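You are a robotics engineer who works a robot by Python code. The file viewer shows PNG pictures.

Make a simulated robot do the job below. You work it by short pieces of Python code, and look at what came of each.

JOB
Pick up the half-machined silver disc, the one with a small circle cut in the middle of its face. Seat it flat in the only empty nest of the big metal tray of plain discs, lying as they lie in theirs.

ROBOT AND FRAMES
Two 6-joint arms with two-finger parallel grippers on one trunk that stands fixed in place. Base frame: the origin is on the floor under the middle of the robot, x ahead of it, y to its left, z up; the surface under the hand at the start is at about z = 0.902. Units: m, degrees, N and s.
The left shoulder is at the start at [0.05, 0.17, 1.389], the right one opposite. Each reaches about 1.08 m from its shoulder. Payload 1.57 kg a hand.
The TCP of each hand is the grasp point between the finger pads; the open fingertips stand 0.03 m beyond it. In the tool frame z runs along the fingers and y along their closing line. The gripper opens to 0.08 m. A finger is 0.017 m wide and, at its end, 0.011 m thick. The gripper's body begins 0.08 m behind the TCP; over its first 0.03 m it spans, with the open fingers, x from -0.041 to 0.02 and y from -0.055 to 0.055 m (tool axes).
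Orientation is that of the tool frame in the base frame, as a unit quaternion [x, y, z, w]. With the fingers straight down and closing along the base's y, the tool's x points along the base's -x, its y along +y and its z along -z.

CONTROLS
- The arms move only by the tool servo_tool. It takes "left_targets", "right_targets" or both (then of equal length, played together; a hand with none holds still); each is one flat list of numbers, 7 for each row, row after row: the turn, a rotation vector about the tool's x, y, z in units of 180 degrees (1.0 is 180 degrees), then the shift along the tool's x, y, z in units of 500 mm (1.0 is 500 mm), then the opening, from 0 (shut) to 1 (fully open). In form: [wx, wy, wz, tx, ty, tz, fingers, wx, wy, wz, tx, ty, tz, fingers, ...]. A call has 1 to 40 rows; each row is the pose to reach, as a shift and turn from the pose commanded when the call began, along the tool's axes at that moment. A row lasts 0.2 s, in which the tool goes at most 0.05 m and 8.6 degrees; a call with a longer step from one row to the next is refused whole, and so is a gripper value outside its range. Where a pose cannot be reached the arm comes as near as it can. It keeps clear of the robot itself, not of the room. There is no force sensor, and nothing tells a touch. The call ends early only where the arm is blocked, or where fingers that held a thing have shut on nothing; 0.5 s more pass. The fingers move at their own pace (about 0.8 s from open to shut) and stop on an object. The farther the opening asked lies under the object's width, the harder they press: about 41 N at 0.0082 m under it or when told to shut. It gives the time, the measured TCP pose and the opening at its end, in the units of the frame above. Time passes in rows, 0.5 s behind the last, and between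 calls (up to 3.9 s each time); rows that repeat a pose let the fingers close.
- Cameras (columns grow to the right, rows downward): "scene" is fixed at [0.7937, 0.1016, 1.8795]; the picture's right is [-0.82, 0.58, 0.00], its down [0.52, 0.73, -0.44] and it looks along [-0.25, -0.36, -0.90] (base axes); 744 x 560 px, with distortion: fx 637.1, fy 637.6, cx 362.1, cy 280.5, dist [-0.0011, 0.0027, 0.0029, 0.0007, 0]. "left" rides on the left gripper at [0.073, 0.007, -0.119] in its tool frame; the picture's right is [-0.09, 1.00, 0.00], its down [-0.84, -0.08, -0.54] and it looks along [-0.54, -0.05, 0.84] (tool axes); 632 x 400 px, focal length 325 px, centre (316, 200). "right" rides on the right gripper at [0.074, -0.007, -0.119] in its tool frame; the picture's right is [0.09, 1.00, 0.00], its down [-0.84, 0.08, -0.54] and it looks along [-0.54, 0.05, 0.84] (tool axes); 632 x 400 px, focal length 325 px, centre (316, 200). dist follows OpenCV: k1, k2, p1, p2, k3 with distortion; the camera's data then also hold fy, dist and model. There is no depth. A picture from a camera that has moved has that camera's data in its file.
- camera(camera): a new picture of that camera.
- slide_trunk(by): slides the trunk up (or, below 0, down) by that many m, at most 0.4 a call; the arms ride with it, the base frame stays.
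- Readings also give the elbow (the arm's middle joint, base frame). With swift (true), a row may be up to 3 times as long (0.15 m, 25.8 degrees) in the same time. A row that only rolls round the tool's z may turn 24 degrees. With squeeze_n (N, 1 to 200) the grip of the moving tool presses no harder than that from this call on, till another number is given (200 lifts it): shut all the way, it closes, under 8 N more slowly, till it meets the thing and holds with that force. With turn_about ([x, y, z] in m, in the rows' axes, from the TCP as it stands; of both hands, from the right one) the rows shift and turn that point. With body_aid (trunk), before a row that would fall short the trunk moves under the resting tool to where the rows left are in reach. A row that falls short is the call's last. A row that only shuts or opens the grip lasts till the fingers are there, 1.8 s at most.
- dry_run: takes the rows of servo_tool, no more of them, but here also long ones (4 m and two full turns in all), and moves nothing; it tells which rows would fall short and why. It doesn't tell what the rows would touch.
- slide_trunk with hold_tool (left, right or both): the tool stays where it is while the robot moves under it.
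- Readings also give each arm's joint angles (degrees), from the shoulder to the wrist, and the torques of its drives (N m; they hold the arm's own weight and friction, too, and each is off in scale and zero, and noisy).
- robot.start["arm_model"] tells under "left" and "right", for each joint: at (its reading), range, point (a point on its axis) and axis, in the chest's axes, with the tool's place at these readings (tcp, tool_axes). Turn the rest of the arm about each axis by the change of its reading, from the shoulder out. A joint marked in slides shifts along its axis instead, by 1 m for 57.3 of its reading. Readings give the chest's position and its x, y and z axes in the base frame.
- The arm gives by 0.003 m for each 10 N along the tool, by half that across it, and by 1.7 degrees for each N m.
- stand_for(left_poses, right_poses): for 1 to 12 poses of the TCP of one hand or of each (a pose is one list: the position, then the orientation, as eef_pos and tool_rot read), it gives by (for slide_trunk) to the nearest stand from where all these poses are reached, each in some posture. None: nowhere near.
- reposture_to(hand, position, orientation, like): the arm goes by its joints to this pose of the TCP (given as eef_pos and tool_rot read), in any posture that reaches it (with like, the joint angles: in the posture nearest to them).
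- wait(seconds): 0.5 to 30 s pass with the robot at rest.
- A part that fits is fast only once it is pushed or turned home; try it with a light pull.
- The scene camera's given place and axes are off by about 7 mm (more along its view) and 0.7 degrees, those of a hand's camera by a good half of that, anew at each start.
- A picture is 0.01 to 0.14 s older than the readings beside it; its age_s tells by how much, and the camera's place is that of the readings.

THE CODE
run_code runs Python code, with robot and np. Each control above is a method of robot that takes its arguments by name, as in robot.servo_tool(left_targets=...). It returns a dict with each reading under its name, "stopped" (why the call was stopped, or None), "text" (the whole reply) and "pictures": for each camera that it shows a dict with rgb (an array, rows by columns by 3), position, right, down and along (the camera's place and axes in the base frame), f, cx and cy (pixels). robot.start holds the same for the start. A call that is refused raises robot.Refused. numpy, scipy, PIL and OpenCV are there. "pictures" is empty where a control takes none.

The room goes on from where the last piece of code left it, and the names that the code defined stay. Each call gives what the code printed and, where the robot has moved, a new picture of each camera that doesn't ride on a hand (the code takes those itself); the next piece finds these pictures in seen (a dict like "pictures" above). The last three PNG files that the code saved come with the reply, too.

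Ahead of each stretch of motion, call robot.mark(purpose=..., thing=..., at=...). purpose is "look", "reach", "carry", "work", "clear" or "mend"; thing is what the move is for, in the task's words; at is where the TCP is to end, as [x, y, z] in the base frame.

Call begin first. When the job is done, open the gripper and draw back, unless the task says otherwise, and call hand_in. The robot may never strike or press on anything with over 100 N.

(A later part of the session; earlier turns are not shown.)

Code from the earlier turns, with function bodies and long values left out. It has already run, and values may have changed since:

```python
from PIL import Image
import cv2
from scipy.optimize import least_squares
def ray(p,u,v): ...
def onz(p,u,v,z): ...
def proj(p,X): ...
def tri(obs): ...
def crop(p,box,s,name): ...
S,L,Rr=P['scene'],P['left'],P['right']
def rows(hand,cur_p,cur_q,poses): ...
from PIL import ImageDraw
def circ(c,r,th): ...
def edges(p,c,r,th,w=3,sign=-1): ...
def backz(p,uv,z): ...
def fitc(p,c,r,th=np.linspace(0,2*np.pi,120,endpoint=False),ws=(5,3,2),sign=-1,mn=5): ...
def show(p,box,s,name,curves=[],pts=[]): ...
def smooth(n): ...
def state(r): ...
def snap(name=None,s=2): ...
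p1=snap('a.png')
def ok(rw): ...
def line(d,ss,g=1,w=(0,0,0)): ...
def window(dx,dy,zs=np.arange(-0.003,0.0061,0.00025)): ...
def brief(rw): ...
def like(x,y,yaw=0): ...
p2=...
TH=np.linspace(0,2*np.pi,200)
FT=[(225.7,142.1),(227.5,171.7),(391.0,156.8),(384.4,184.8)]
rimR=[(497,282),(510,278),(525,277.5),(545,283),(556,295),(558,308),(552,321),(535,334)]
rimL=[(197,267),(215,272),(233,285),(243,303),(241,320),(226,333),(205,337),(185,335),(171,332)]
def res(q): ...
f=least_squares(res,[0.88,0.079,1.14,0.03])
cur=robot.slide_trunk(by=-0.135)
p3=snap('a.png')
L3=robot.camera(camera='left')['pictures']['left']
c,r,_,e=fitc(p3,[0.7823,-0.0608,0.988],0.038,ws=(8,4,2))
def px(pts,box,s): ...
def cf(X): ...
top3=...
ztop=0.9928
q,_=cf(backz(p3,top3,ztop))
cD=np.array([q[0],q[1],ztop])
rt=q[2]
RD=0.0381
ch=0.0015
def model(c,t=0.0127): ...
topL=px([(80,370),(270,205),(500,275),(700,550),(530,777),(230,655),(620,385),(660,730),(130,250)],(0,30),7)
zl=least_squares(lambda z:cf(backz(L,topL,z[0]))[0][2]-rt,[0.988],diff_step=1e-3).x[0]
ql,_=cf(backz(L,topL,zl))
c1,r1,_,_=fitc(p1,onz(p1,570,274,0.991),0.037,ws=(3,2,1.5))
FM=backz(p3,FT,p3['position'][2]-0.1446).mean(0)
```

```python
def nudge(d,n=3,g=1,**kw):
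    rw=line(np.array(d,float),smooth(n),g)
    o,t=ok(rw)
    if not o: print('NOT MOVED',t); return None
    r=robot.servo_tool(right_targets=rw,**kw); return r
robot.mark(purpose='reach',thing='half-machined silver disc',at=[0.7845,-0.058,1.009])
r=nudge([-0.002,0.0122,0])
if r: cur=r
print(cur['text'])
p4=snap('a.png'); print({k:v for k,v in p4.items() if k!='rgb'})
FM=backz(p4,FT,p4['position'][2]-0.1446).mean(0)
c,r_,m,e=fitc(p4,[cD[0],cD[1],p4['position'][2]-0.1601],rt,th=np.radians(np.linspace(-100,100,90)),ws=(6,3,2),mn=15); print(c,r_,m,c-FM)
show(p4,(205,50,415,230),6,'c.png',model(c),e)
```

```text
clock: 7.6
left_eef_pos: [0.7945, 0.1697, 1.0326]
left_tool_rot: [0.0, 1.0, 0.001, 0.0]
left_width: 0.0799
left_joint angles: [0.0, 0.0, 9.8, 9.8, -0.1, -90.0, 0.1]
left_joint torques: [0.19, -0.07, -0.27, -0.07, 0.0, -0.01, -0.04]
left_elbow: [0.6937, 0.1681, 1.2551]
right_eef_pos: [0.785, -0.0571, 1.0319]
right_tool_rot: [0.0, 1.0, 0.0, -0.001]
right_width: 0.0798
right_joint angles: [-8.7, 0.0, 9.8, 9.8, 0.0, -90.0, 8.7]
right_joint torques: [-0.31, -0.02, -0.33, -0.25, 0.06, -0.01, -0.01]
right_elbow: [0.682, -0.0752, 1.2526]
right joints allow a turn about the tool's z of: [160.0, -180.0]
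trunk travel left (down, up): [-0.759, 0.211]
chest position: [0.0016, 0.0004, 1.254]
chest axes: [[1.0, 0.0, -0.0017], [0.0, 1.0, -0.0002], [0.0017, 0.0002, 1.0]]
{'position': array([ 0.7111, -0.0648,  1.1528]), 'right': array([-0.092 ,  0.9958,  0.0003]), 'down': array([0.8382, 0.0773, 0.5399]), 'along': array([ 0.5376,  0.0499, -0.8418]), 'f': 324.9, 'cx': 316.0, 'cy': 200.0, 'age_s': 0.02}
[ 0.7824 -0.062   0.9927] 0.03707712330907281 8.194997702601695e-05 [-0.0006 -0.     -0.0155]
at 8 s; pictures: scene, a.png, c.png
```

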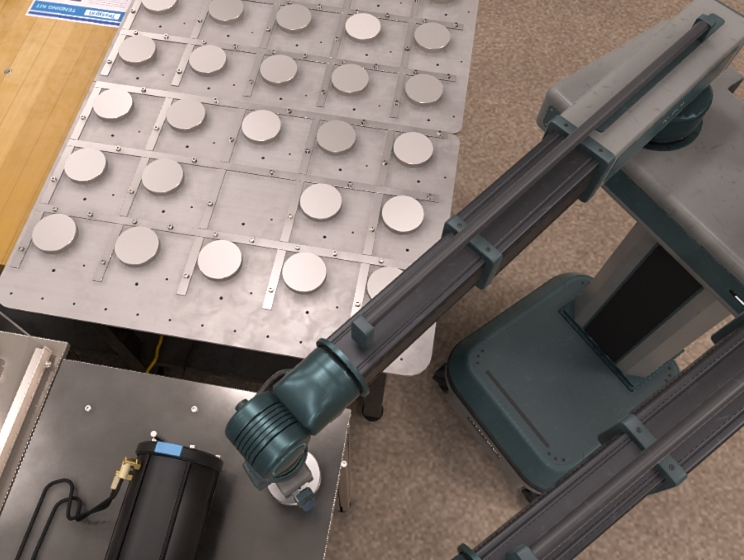

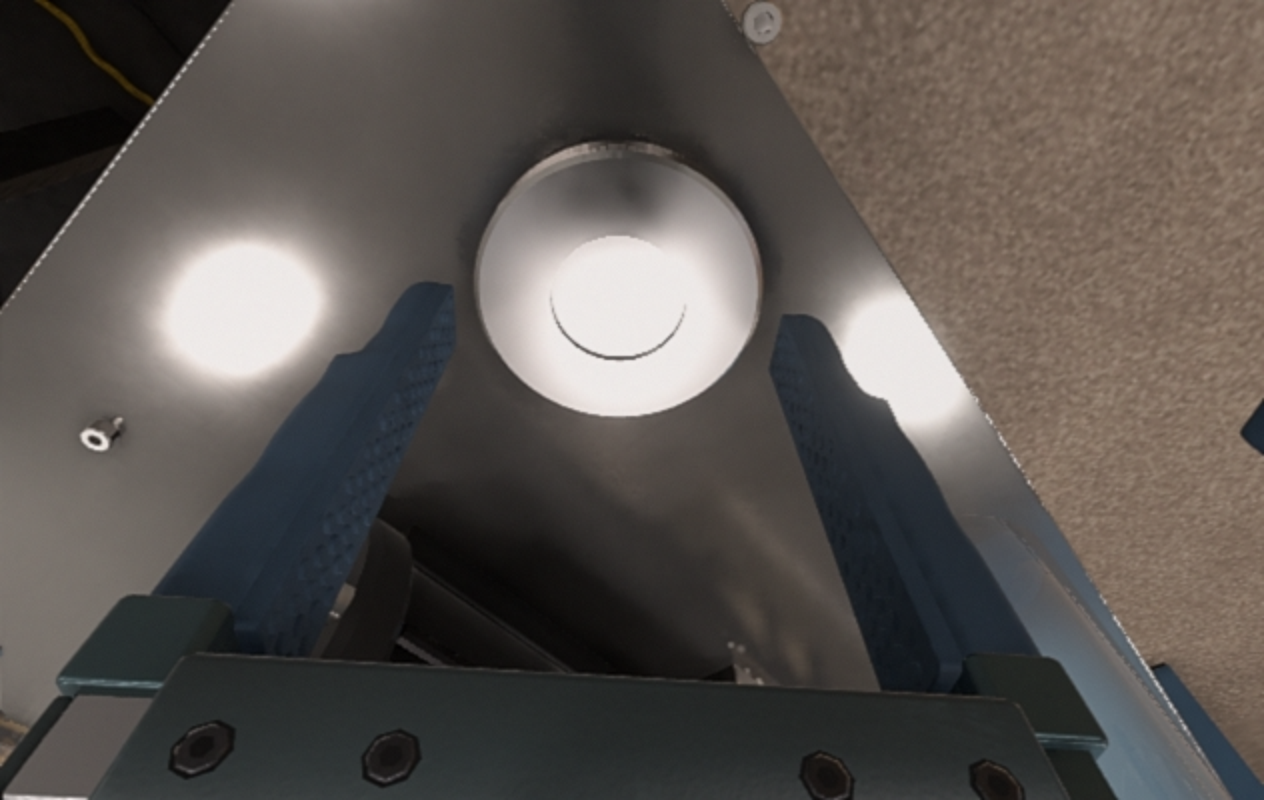

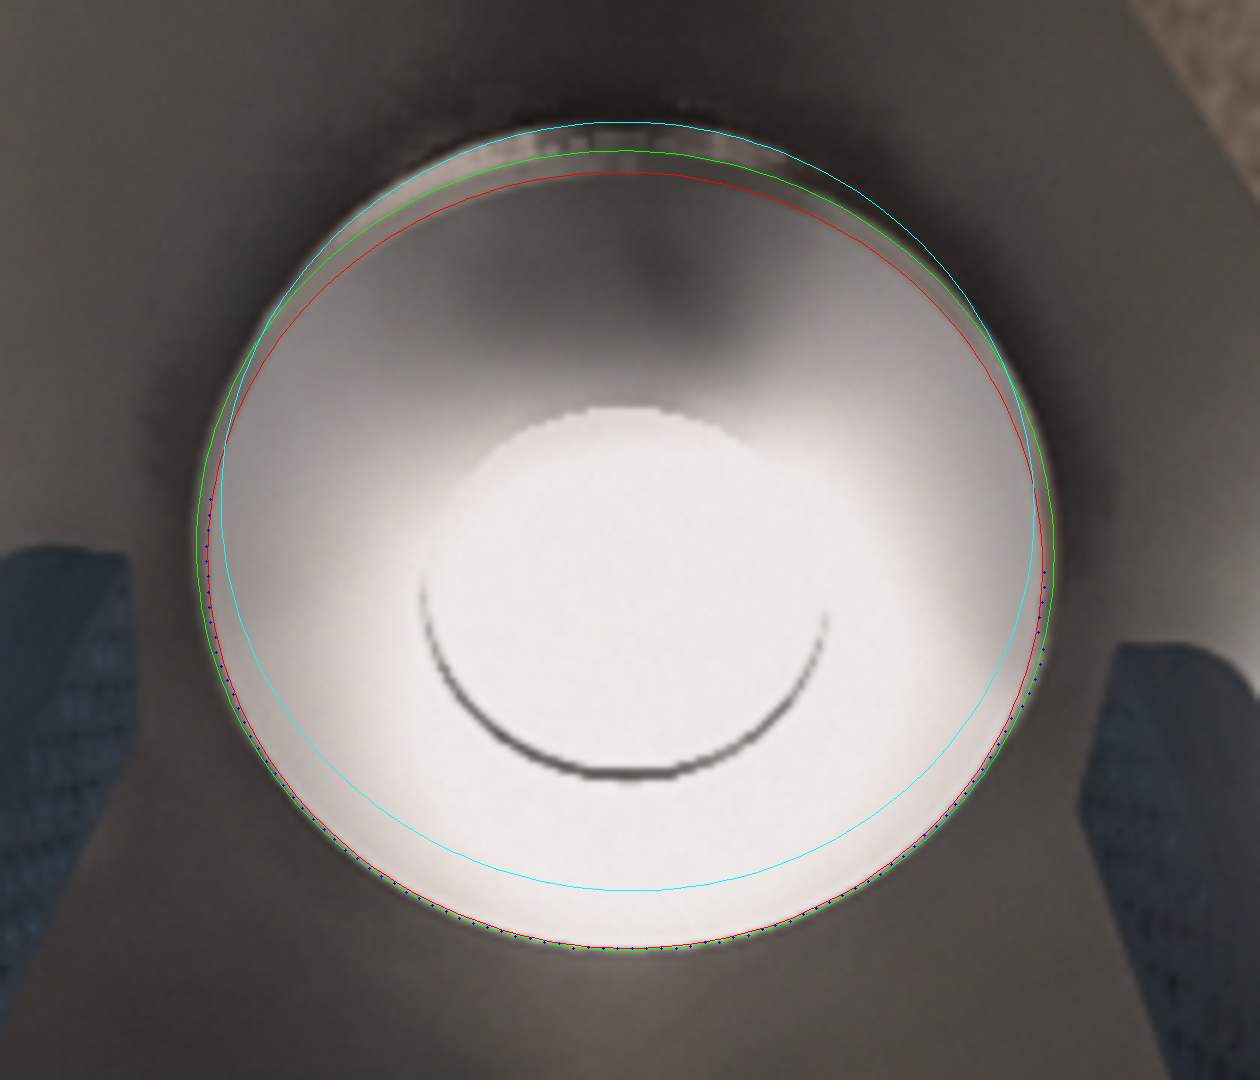

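```python
robot.mark(purpose='reach',thing='half-machined silver disc',at=[0.7845,-0.058,1.009])
cur=robot.slide_trunk(by=-0.0235); print(cur['text'])
p5=snap('a.png'); print({k:v for k,v in p5.items() if k!='rgb'})
FM=backz(p5,FT,p5['position'][2]-0.1446).mean(0)
c,r_,m,e=fitc(p5,[cD[0],cD[1],p5['position'][2]-0.1366],rt,th=np.radians(np.linspace(-100,100,90)),ws=(6,3,2),mn=15); print(c,r_,m,c-FM)
show(p5,(205,60,415,260),6,'c.png',model(c),e)
```

```text
clock: 8.5
left_eef_pos: [0.7946, 0.17, 1.0097]
left_tool_rot: [0.0, 1.0, 0.001, 0.001]
left_width: 0.0799
left_joint angles: [0.0, 0.0, 9.8, 9.8, -0.1, -90.0, 0.0]
left_joint torques: [0.78, -0.08, 0.12, -0.28, 0.0, -0.07, -0.09]
left_elbow: [0.6931, 0.1678, 1.23]
right_eef_pos: [0.7848, -0.0571, 1.0094]
right_tool_rot: [0.0, 1.0, 0.0, -0.001]
right_width: 0.0798
right_joint angles: [-8.7, 0.0, 9.8, 9.8, 0.0, -89.9, 8.7]
right_joint torques: [-0.66, -0.04, -1.48, -1.41, 0.01, -0.61, 0.04]
right_elbow: [0.6821, -0.0728, 1.2316]
trunk travel left (down, up): [-0.736, 0.234]
chest position: [0.0011, -0.0008, 1.2295]
chest axes: [[1.0, 0.0001, -0.001], [-0.0001, 1.0, -0.0003], [0.001, 0.0003, 1.0]]
{'position': array([ 0.7105, -0.0638,  1.1303]), 'right': array([-0.0935,  0.9956,  0.0002]), 'down': array([0.8362, 0.0784, 0.5427]), 'along': array([ 0.5404,  0.0509, -0.8399]), 'f': 324.9, 'cx': 316.0, 'cy': 200.0, 'age_s': 0.036}
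[ 0.7817 -0.0614  0.9937] 0.03687610683065512 6.921233431382567e-05 [-0.0013 -0.0006  0.008 ]
at 9 s; pictures: scene, a.png, c.png
```

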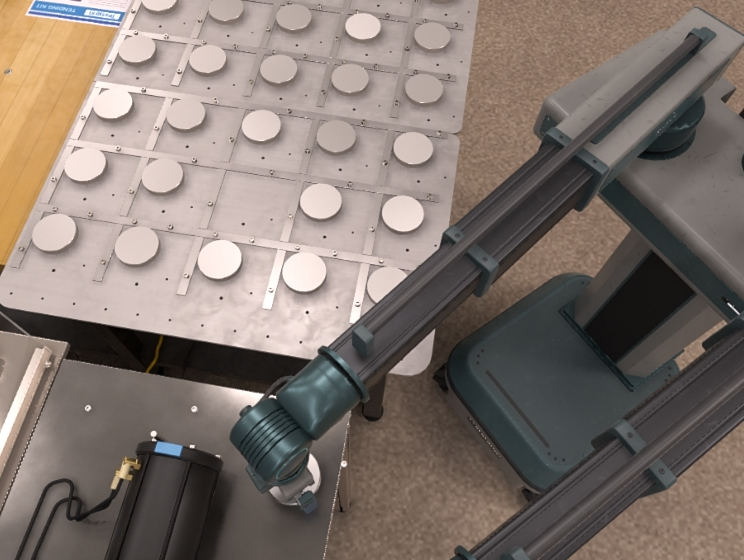

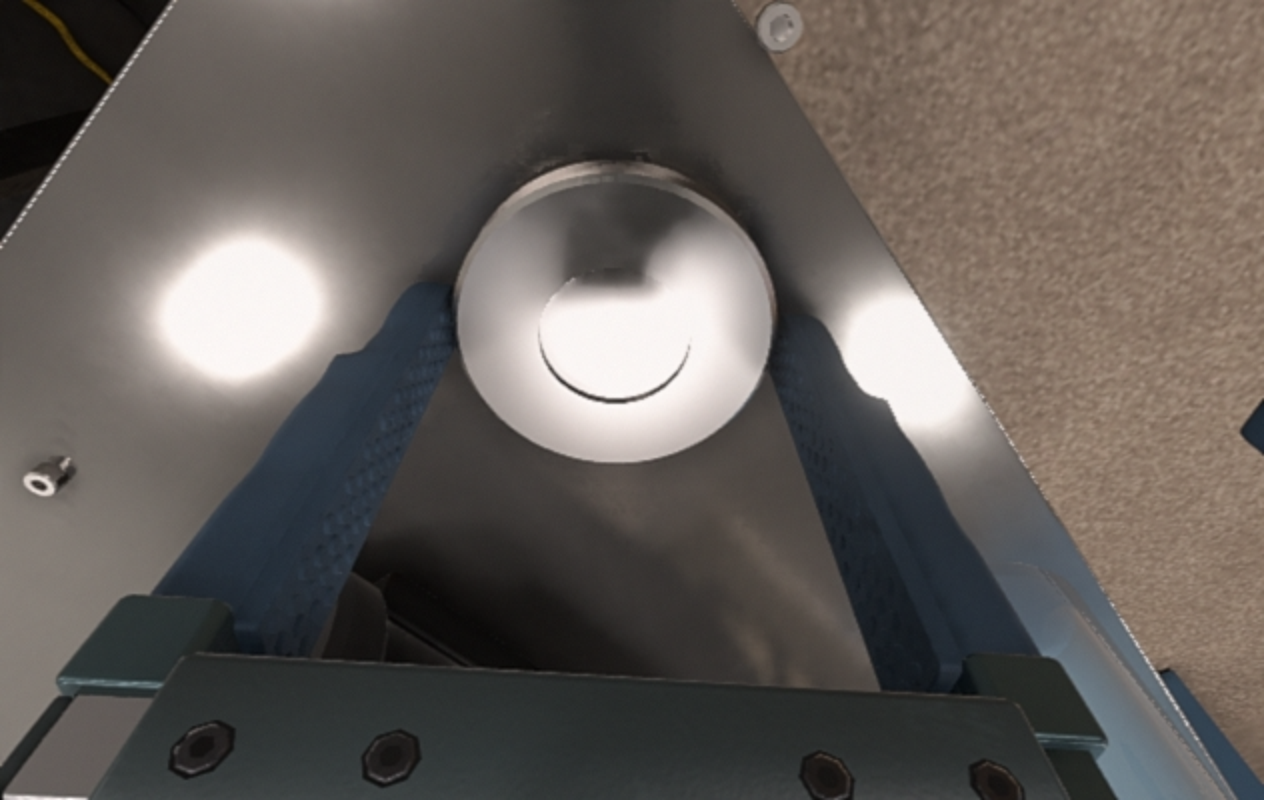

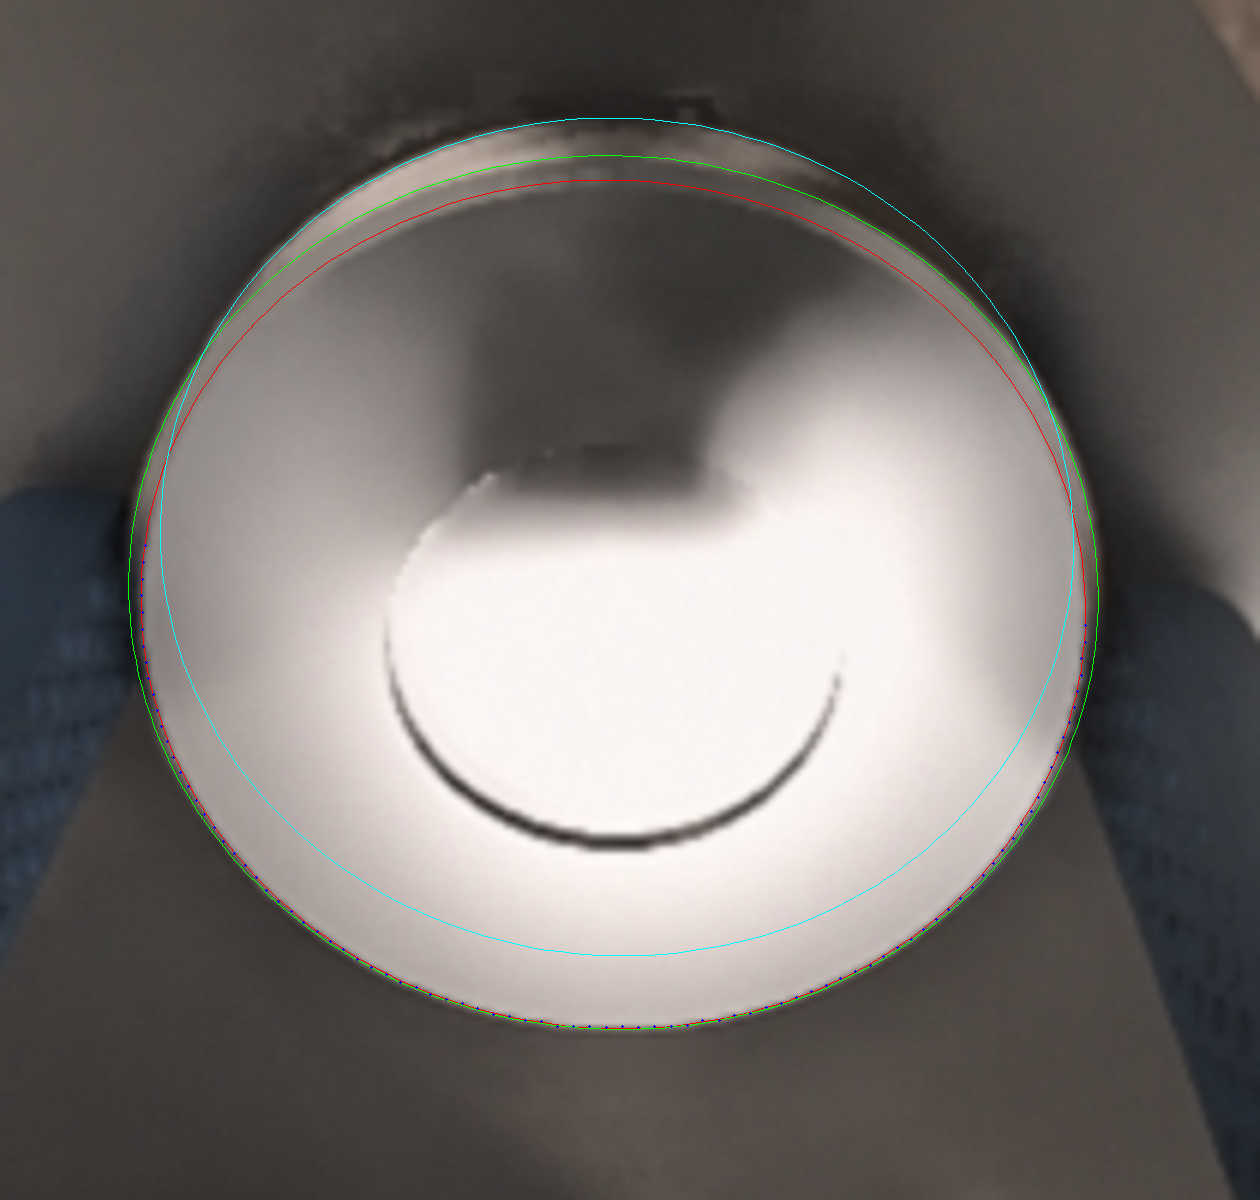

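```python
def pair(p,name,gam=0.5,boxes=[(185,115,249,205),(365,130,429,220)]):
    W=Image.new('RGB',(1280,900))
    for i,b in enumerate(boxes): W.paste(Image.fromarray(p['rgb']).crop(b).resize((640,900),Image.BICUBIC),(640*i,0))
    W.point(lambda v:min(255,int(330*(v/255)**gam))).save(name)
pair(p5,'a.png'); pair(p4,'b.png')
for b in [(70,350,130,395),(170,355,220,398),(390,370,440,400),(30,290,125,350),(470,320,560,385)]:
    A=p4['rgb'][b[1]:b[3],b[0]:b[2]].mean(2).astype(np.float32);B=p5['rgb'][b[1]:b[3],b[0]:b[2]].mean(2).astype(np.float32)
    print(b,cv2.findTransformECC(A,B,np.eye(2,3,dtype=np.float32),cv2.MOTION_TRANSLATION)[1][:,2])
```

```text
(70, 350, 130, 395) [-0.0035  0.0013]
(170, 355, 220, 398) [0.0032 0.0059]
(390, 370, 440, 400) [-0.0033 -0.0205]
(30, 290, 125, 350) [-0.0453  0.017 ]
(470, 320, 560, 385) [-0.0122 -0.0238]
at 9 s; pictures: a.png, b.png
```

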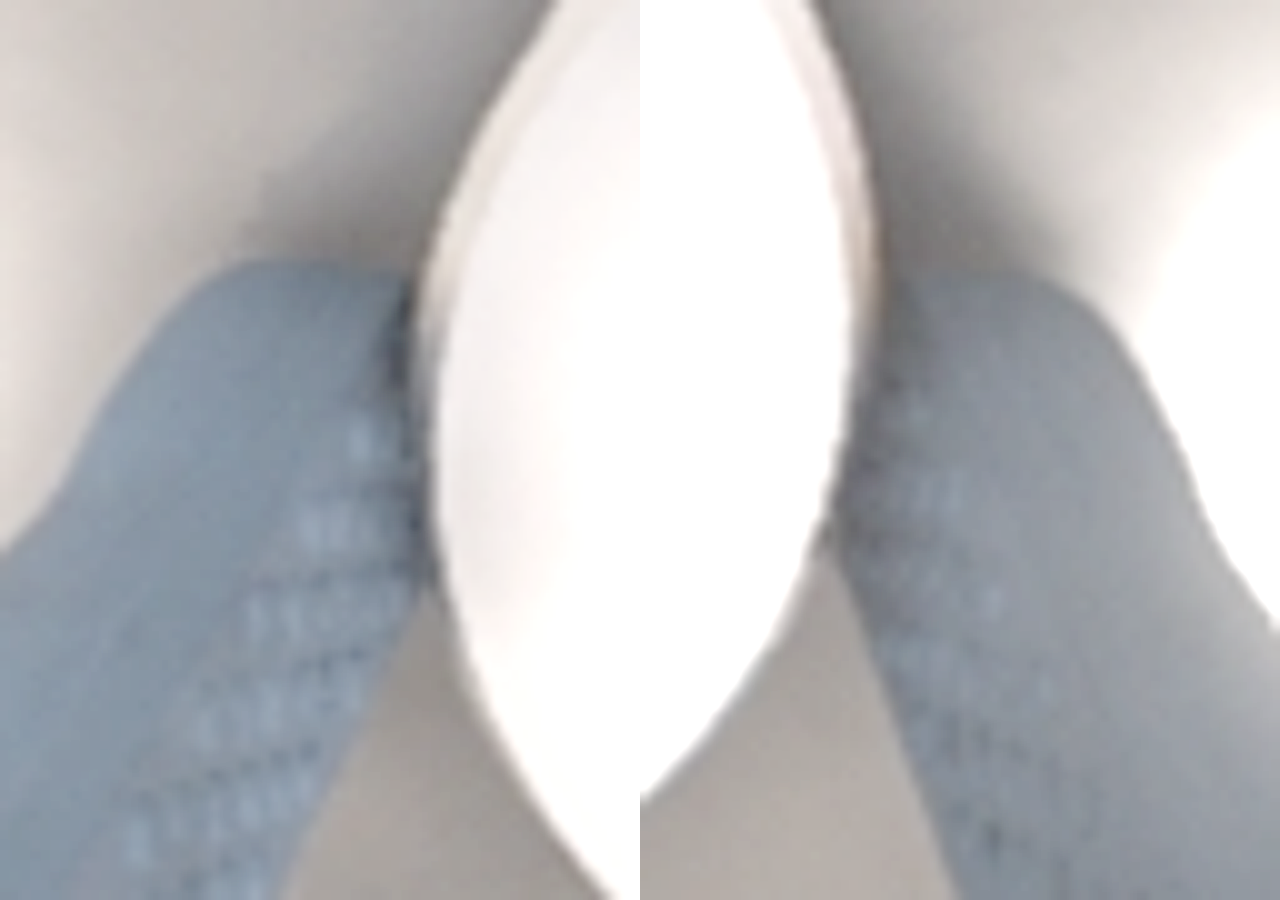

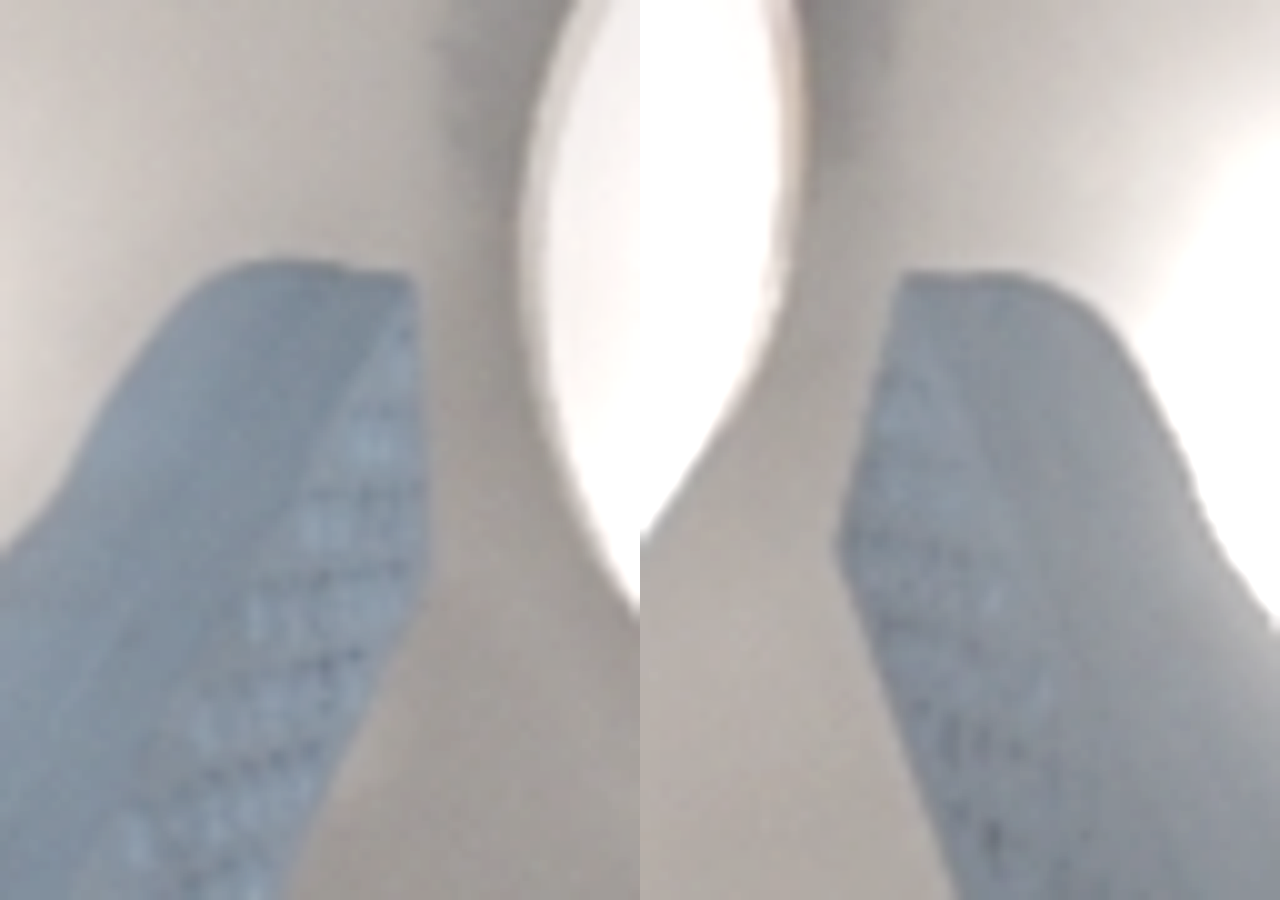

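```python
def seg(a,b,dz=0): return np.array([a,b])+[0,0,dz]
crop(p1,(0,110,150,270),7,'a.png'); crop(Rr,(0,110,150,260),7,'b.png'); crop(Rr,(190,190,400,340),6,'c.png')
for p,uv in [(p1,(130,197)),(p1,(75,247)),(p1,(30,165)),(Rr,(100,134)),(Rr,(290,230))]:
    X=onz(p,*uv,0.905); print(uv,(proj(p,X-[0,0,0.003])-proj(p,X)))
```

```text
(130, 197) [[ 1.0359 -1.1437]]
(75, 247) [[ 1.2125 -1.2847]]
(30, 165) [[ 1.694  -1.0255]]
(100, 134) [[ 1.3494 -0.8932]]
(290, 230) [[ 0.1355 -1.2433]]
at 9 s; pictures: a.png, b.png, c.png
```

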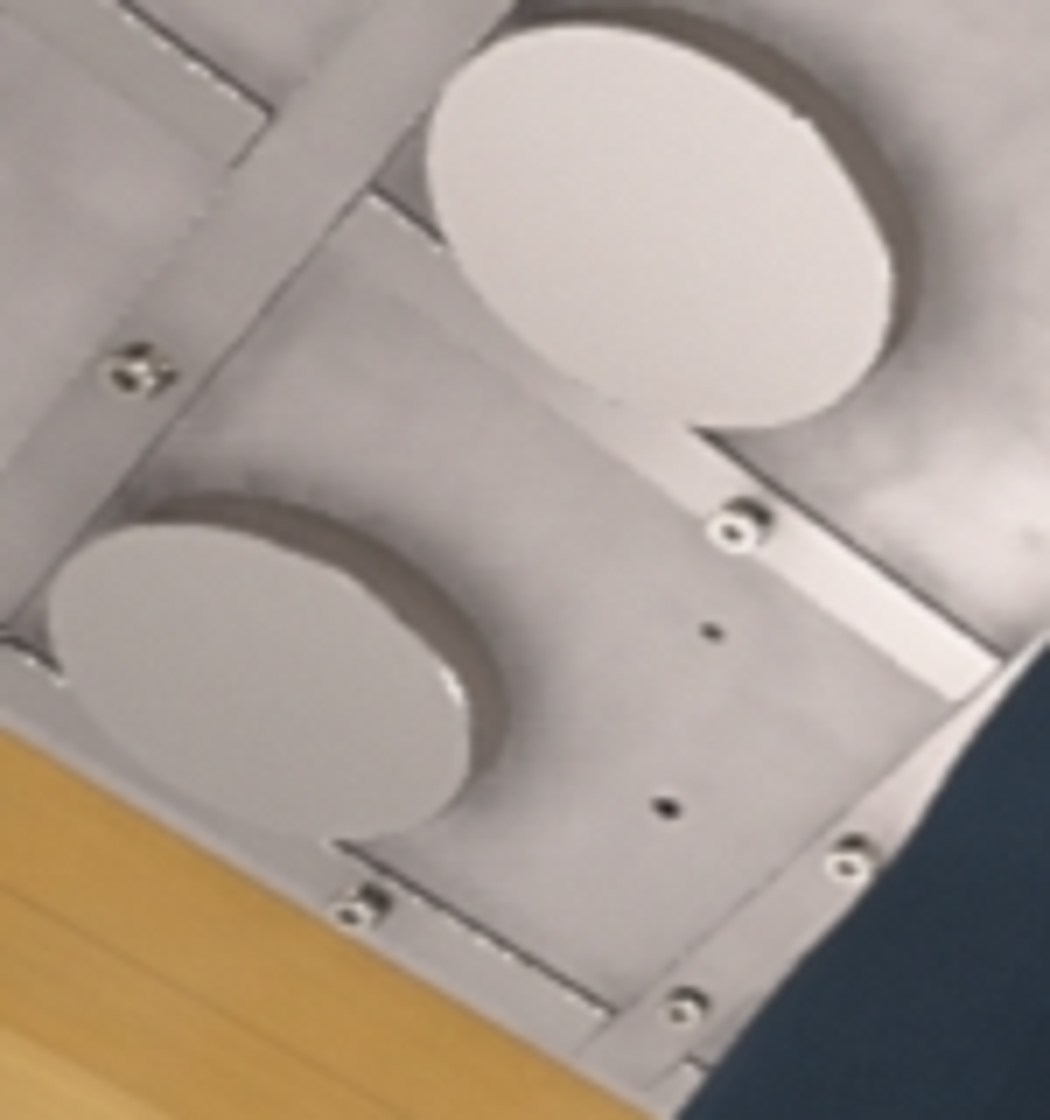

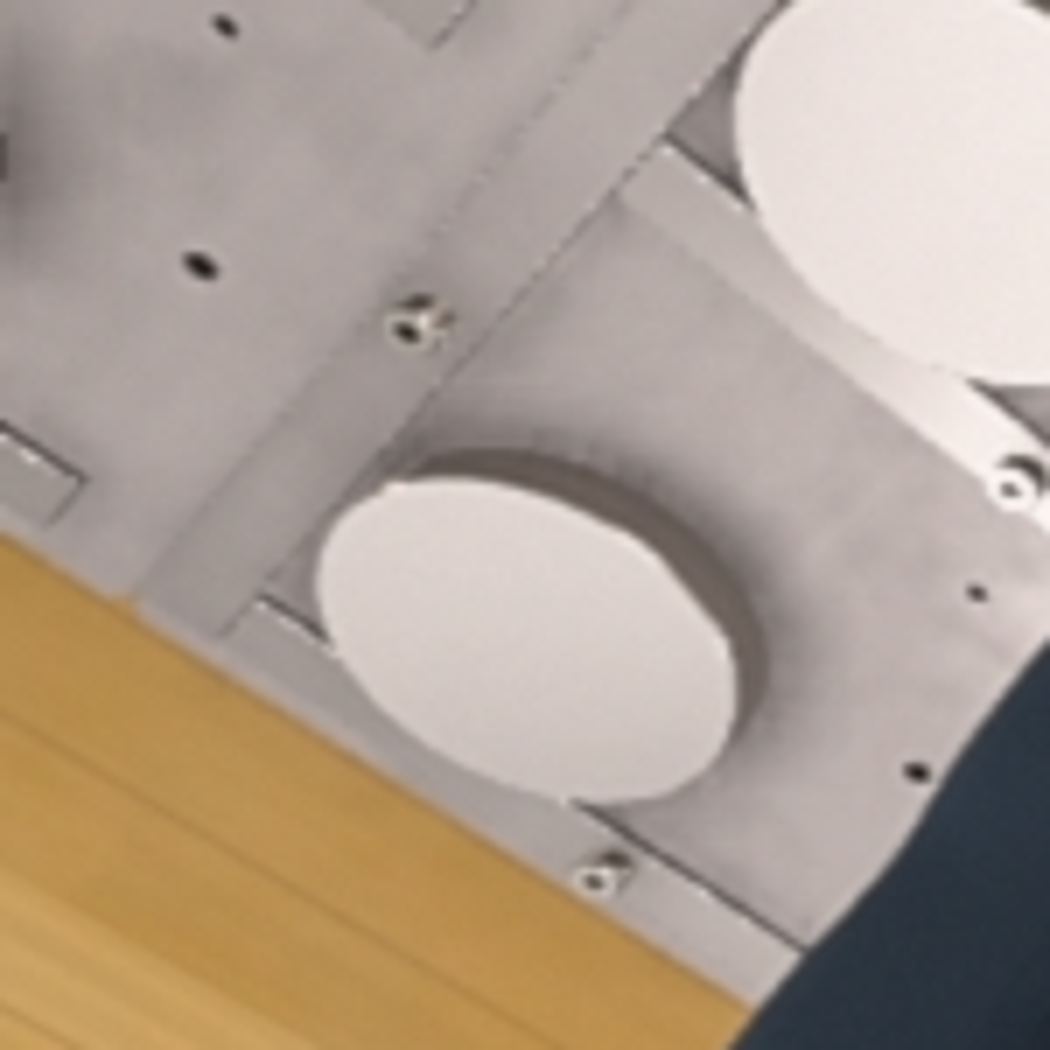

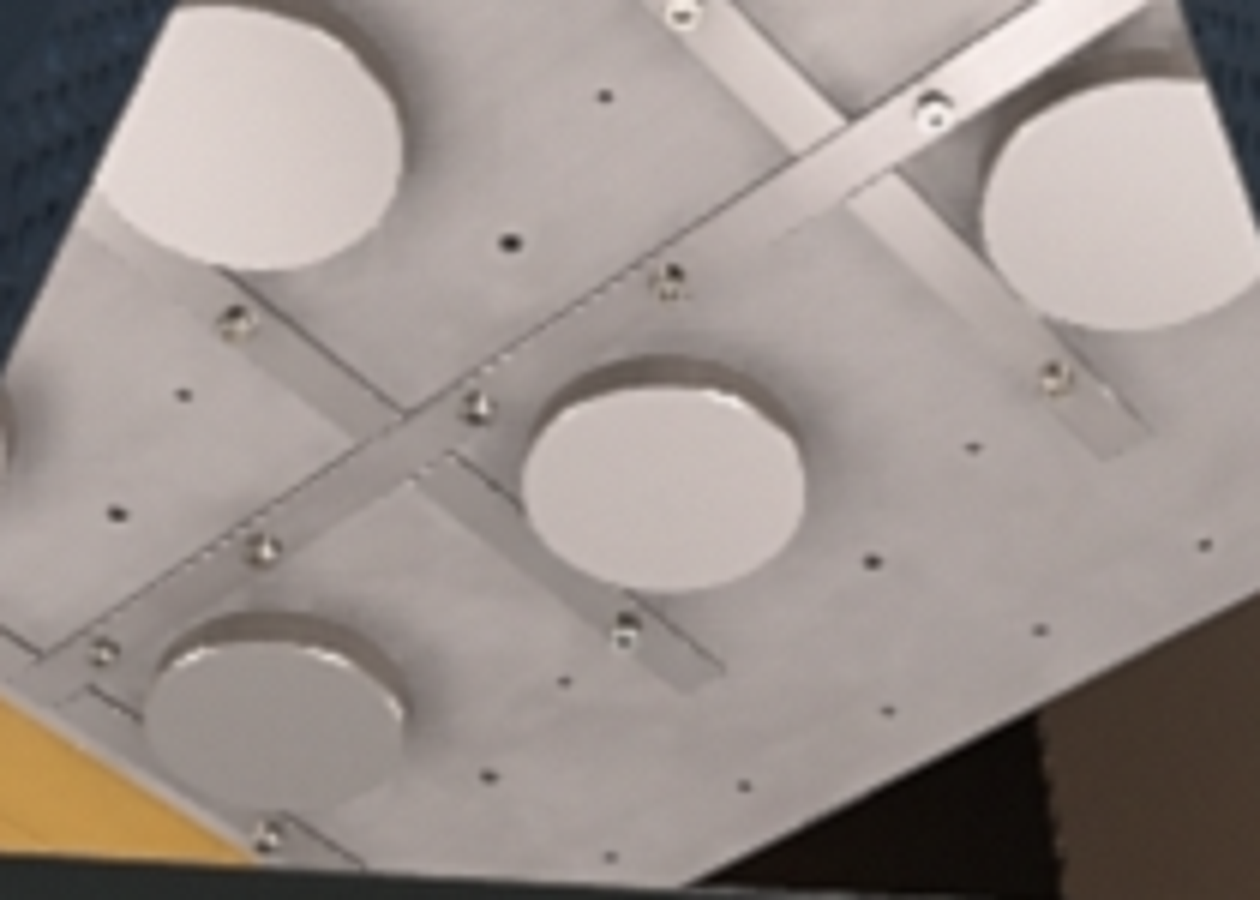

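```python
robot.mark(purpose='reach',thing='half-machined silver disc',at=[0.782,-0.058,1.0135])
cur=robot.slide_trunk(by=0.0042); print(state(cur))
p6=snap(); print(p6['position'])
FM=backz(p6,FT,p6['position'][2]-0.148).mean(0)
c,r_,m,e=fitc(p6,[cD[0],cD[1],p6['position'][2]-0.1408],rt,th=np.radians(np.linspace(-100,100,90)),ws=(6,3,2),mn=15); print(c,r_,m,c-FM)
dd=c-FM; dd[2]=0
if abs(cur['right_joint torques'][5])<0.2 and np.linalg.norm(dd)<0.005:
    rw=line(dd,[0.6,1],1)+line(dd,[1,1],0)
    o,t=ok(rw); print(t)
    if o:
        cur=robot.servo_tool(right_targets=rw); print(cur['text'])
        p7=snap('a.png'); print(p7['position'])
        c,r_,m,e=fitc(p7,[cD[0],cD[1],p7['position'][2]-0.1408],rt,th=np.radians(np.linspace(-100,100,90)),ws=(6,3,2),mn=15); print(c,r_,m,c-p7['position'])
        show(p7,(205,60,415,260),6,'c.png',model(c),e)
```

```text
{'clock': 9.2, 'right_eef_pos': [0.7842, -0.0572, 1.0128], 'right_tool_rot': [0.0, 1.0, 0.0, -0.001], 'right_width': 0.0798, 'right_joint angles': [-8.7, 0.0, 9.8, 9.8, 0.0, -90.0, 8.7], 'right_joint torques': [0.03, -0.03, -0.15, -0.16, 0.01, -0.06, 0.0], 'chest position': [0.002, 0.0005, 1.2348], 'left_eef_pos': [0.7934, 0.1702, 1.0124], 'stopped': None}
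[ 0.7105 -0.0645  1.1326]
[ 0.7826 -0.0623  0.9918] 0.03713052757509292 5.019321026565951e-05 [-0.0016 -0.0005  0.0072]
every row is in reach
clock: 10.8
left_eef_pos: [0.7937, 0.1702, 1.0123]
left_tool_rot: [0.0, 1.0, 0.001, 0.0]
left_width: 0.0799
left_joint angles: [0.0, 0.0, 9.8, 9.8, -0.1, -90.0, 0.0]
left_joint torques: [0.15, -0.05, -0.06, -0.26, 0.0, -0.01, -0.03]
left_elbow: [0.6887, 0.1718, 1.2343]
right_eef_pos: [0.7836, -0.058, 1.0128]
right_tool_rot: [0.0, 1.0, 0.0, -0.002]
right_width: 0.0749
right_joint angles: [-8.7, 0.0, 9.8, 9.8, 0.0, -90.1, 8.7]
right_joint torques: [-0.57, -0.05, 0.21, 0.27, 0.14, -0.03, -0.03]
right_elbow: [0.6858, -0.0736, 1.2373]
right joints allow a turn about the tool's z of: [160.0, -180.0]
trunk travel left (down, up): [-0.74, 0.23]
chest position: [0.0022, 0.0004, 1.2348]
chest axes: [[1.0, 0.0, -0.0018], [0.0, 1.0, -0.0001], [0.0018, 0.0001, 1.0]]
[ 0.7096 -0.0646  1.1342]
[ 0.783  -0.0618  0.9934] 0.03715333014743952 5.9227523550756805e-05 [ 0.0734  0.0028 -0.1408]
at 11 s; pictures: scene, a.png, c.png
```

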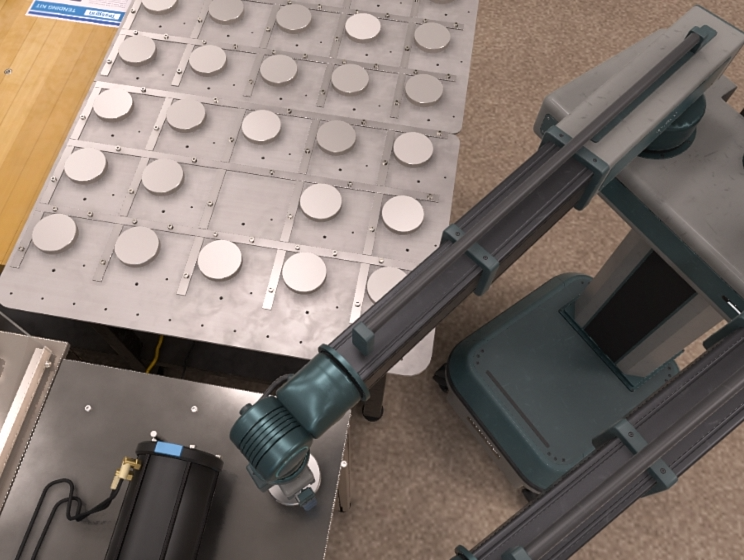

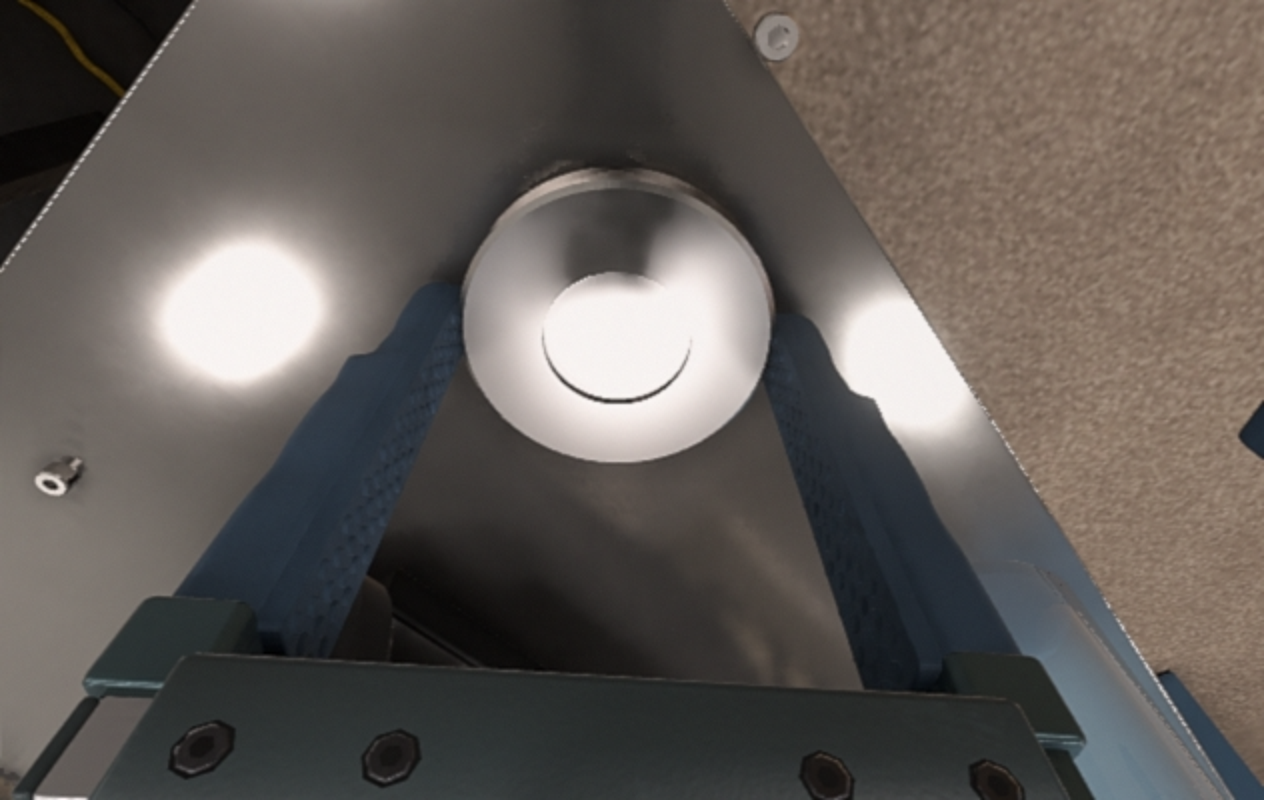

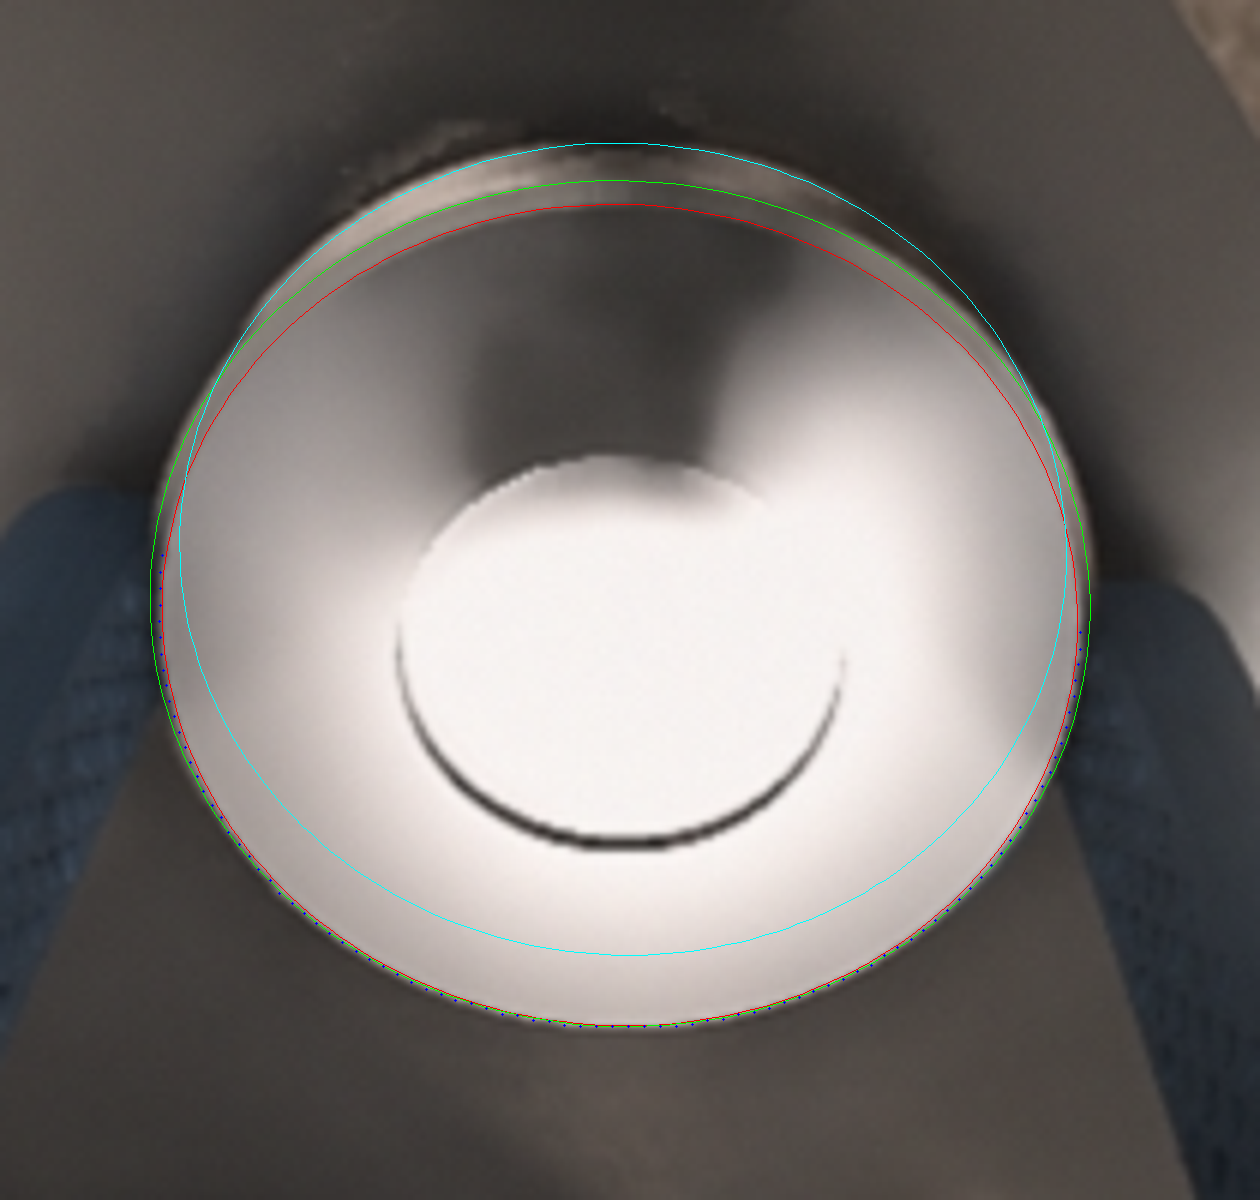

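```python
def blob(p,u,v,w=4):
    g=p['rgb'].astype(float).mean(2); u0,v0=int(round(u)),int(round(v))
    A=g[v0-w:v0+w+1,u0-w:u0+w+1]; bg=np.median(np.r_[A[0],A[-1],A[:,0],A[:,-1]]); W=np.clip(bg-A-8,0,None)
    yy,xx=np.mgrid[v0-w:v0+w+1,u0-w:u0+w+1]; return (W*xx).sum()/W.sum(),(W*yy).sum()/W.sum()
H=[((712,349),(466,190)),((757,288),(502,107)),((550,461),(312,336)),((581,412),(333,272)),((1015,374),(821,223)),((1076,315),(879,146)),((419,551),(190,451)),((1124,381),(948,232)),((671,567),(478,471))]
HX=[]
for a,b in H:
    X,e=tri([(Rr,*blob(Rr,a[0]/2-.25,a[1]/2-.25)),(p1,*blob(p1,b[0]/2-.25,b[1]/2-.25))]); HX.append(X); print(X,round(e[0],4))
def ortho(p,z,x0,x1,y0,y1,res,name,circles=[]):
    xs=np.arange(x0,x1,res); ys=np.arange(y0,y1,res)
    Y,X=np.meshgrid(ys,xs); W=np.stack([X.ravel(),Y.ravel(),np.full(X.size,z)],1)-p['position']
    dpt=W@p['along']; U=(W@p['right']/dpt*p['f']+p['cx']).reshape(X.shape); V=(W@p['down']/dpt*p['f']+p['cy']).reshape(X.shape)
    im=Image.fromarray(cv2.remap(p['rgb'],U.astype(np.float32),V.astype(np.float32),cv2.INTER_CUBIC)); dr=ImageDraw.Draw(im)
    for c,r in circles:
        u=(c[1]-y0)/res; v=(c[0]-x0)/res; dr.ellipse([u-r/res,v-r/res,u+r/res,v+r/res],outline='red')
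    im.save(name)
zt=np.mean(HX,0)[2]; print(zt)
C=[fitc(Rr,onz(Rr,*uv,zt+0.0127),0.037,sign=0)[:2] for uv in [(223.5,48.5),(419.5,69),(138,135),(477,163),(300,270)]]
C1=[fitc(p1,onz(p1,*uv,zt+0.0127),0.037,sign=0)[:2] for uv in [(95,142),(269,157),(366,76)]]
print(C,C1)
ortho(Rr,zt+0.002,0.42,0.75,-0.75,-0.38,0.0003,'a.png',C)
ortho(p1,zt+0.002,0.52,0.80,-0.75,-0.30,0.00033,'b.png',C1)
print('corner',onz(Rr,267,144,zt+0.002),onz(p1,121.5,55,zt+0.002))
```

```text
[ 0.6171 -0.5009  0.9012] 0.0002
[ 0.5705 -0.4795  0.9018] 0.0004
[ 0.722  -0.6071  0.9013] 0.0002
[ 0.6758 -0.5859  0.9011] 0.0002
[ 0.6179 -0.2891  0.8992] 0.0005
[ 0.5712 -0.2677  0.8995] 0.0006
[ 0.8277 -0.7134  0.9005] 0.0002
[ 0.6163 -0.2107  0.8989] 0.0006
[ 0.829  -0.5026  0.8986] 0.0003
0.9002354581410731
[(array([ 0.4777, -0.666 ,  0.9129]), np.float64(0.03784428299400497)), (array([ 0.4794, -0.455 ,  0.9129]), np.float64(0.037923001372600594)), (array([ 0.5841, -0.7752,  0.9129]), np.float64(0.03797929604922593)), (array([ 0.5827, -0.352 ,  0.9129]), np.float64(0.03779870962220169)), (array([ 0.7931, -0.5637,  0.9129]), np.float64(0.03772527037855028))] [(array([ 0.6885, -0.6704,  0.9129]), np.float64(0.03785830189127871)), (array([ 0.6884, -0.4559,  0.9129]), np.float64(0.03779313369871807)), (array([ 0.5817, -0.3516,  0.9129]), np.float64(0.03788361533051764))]
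corner [ 0.5842 -0.62    0.9022] [ 0.5847 -0.6198  0.9022]
at 11 s; pictures: a.png, b.png
```

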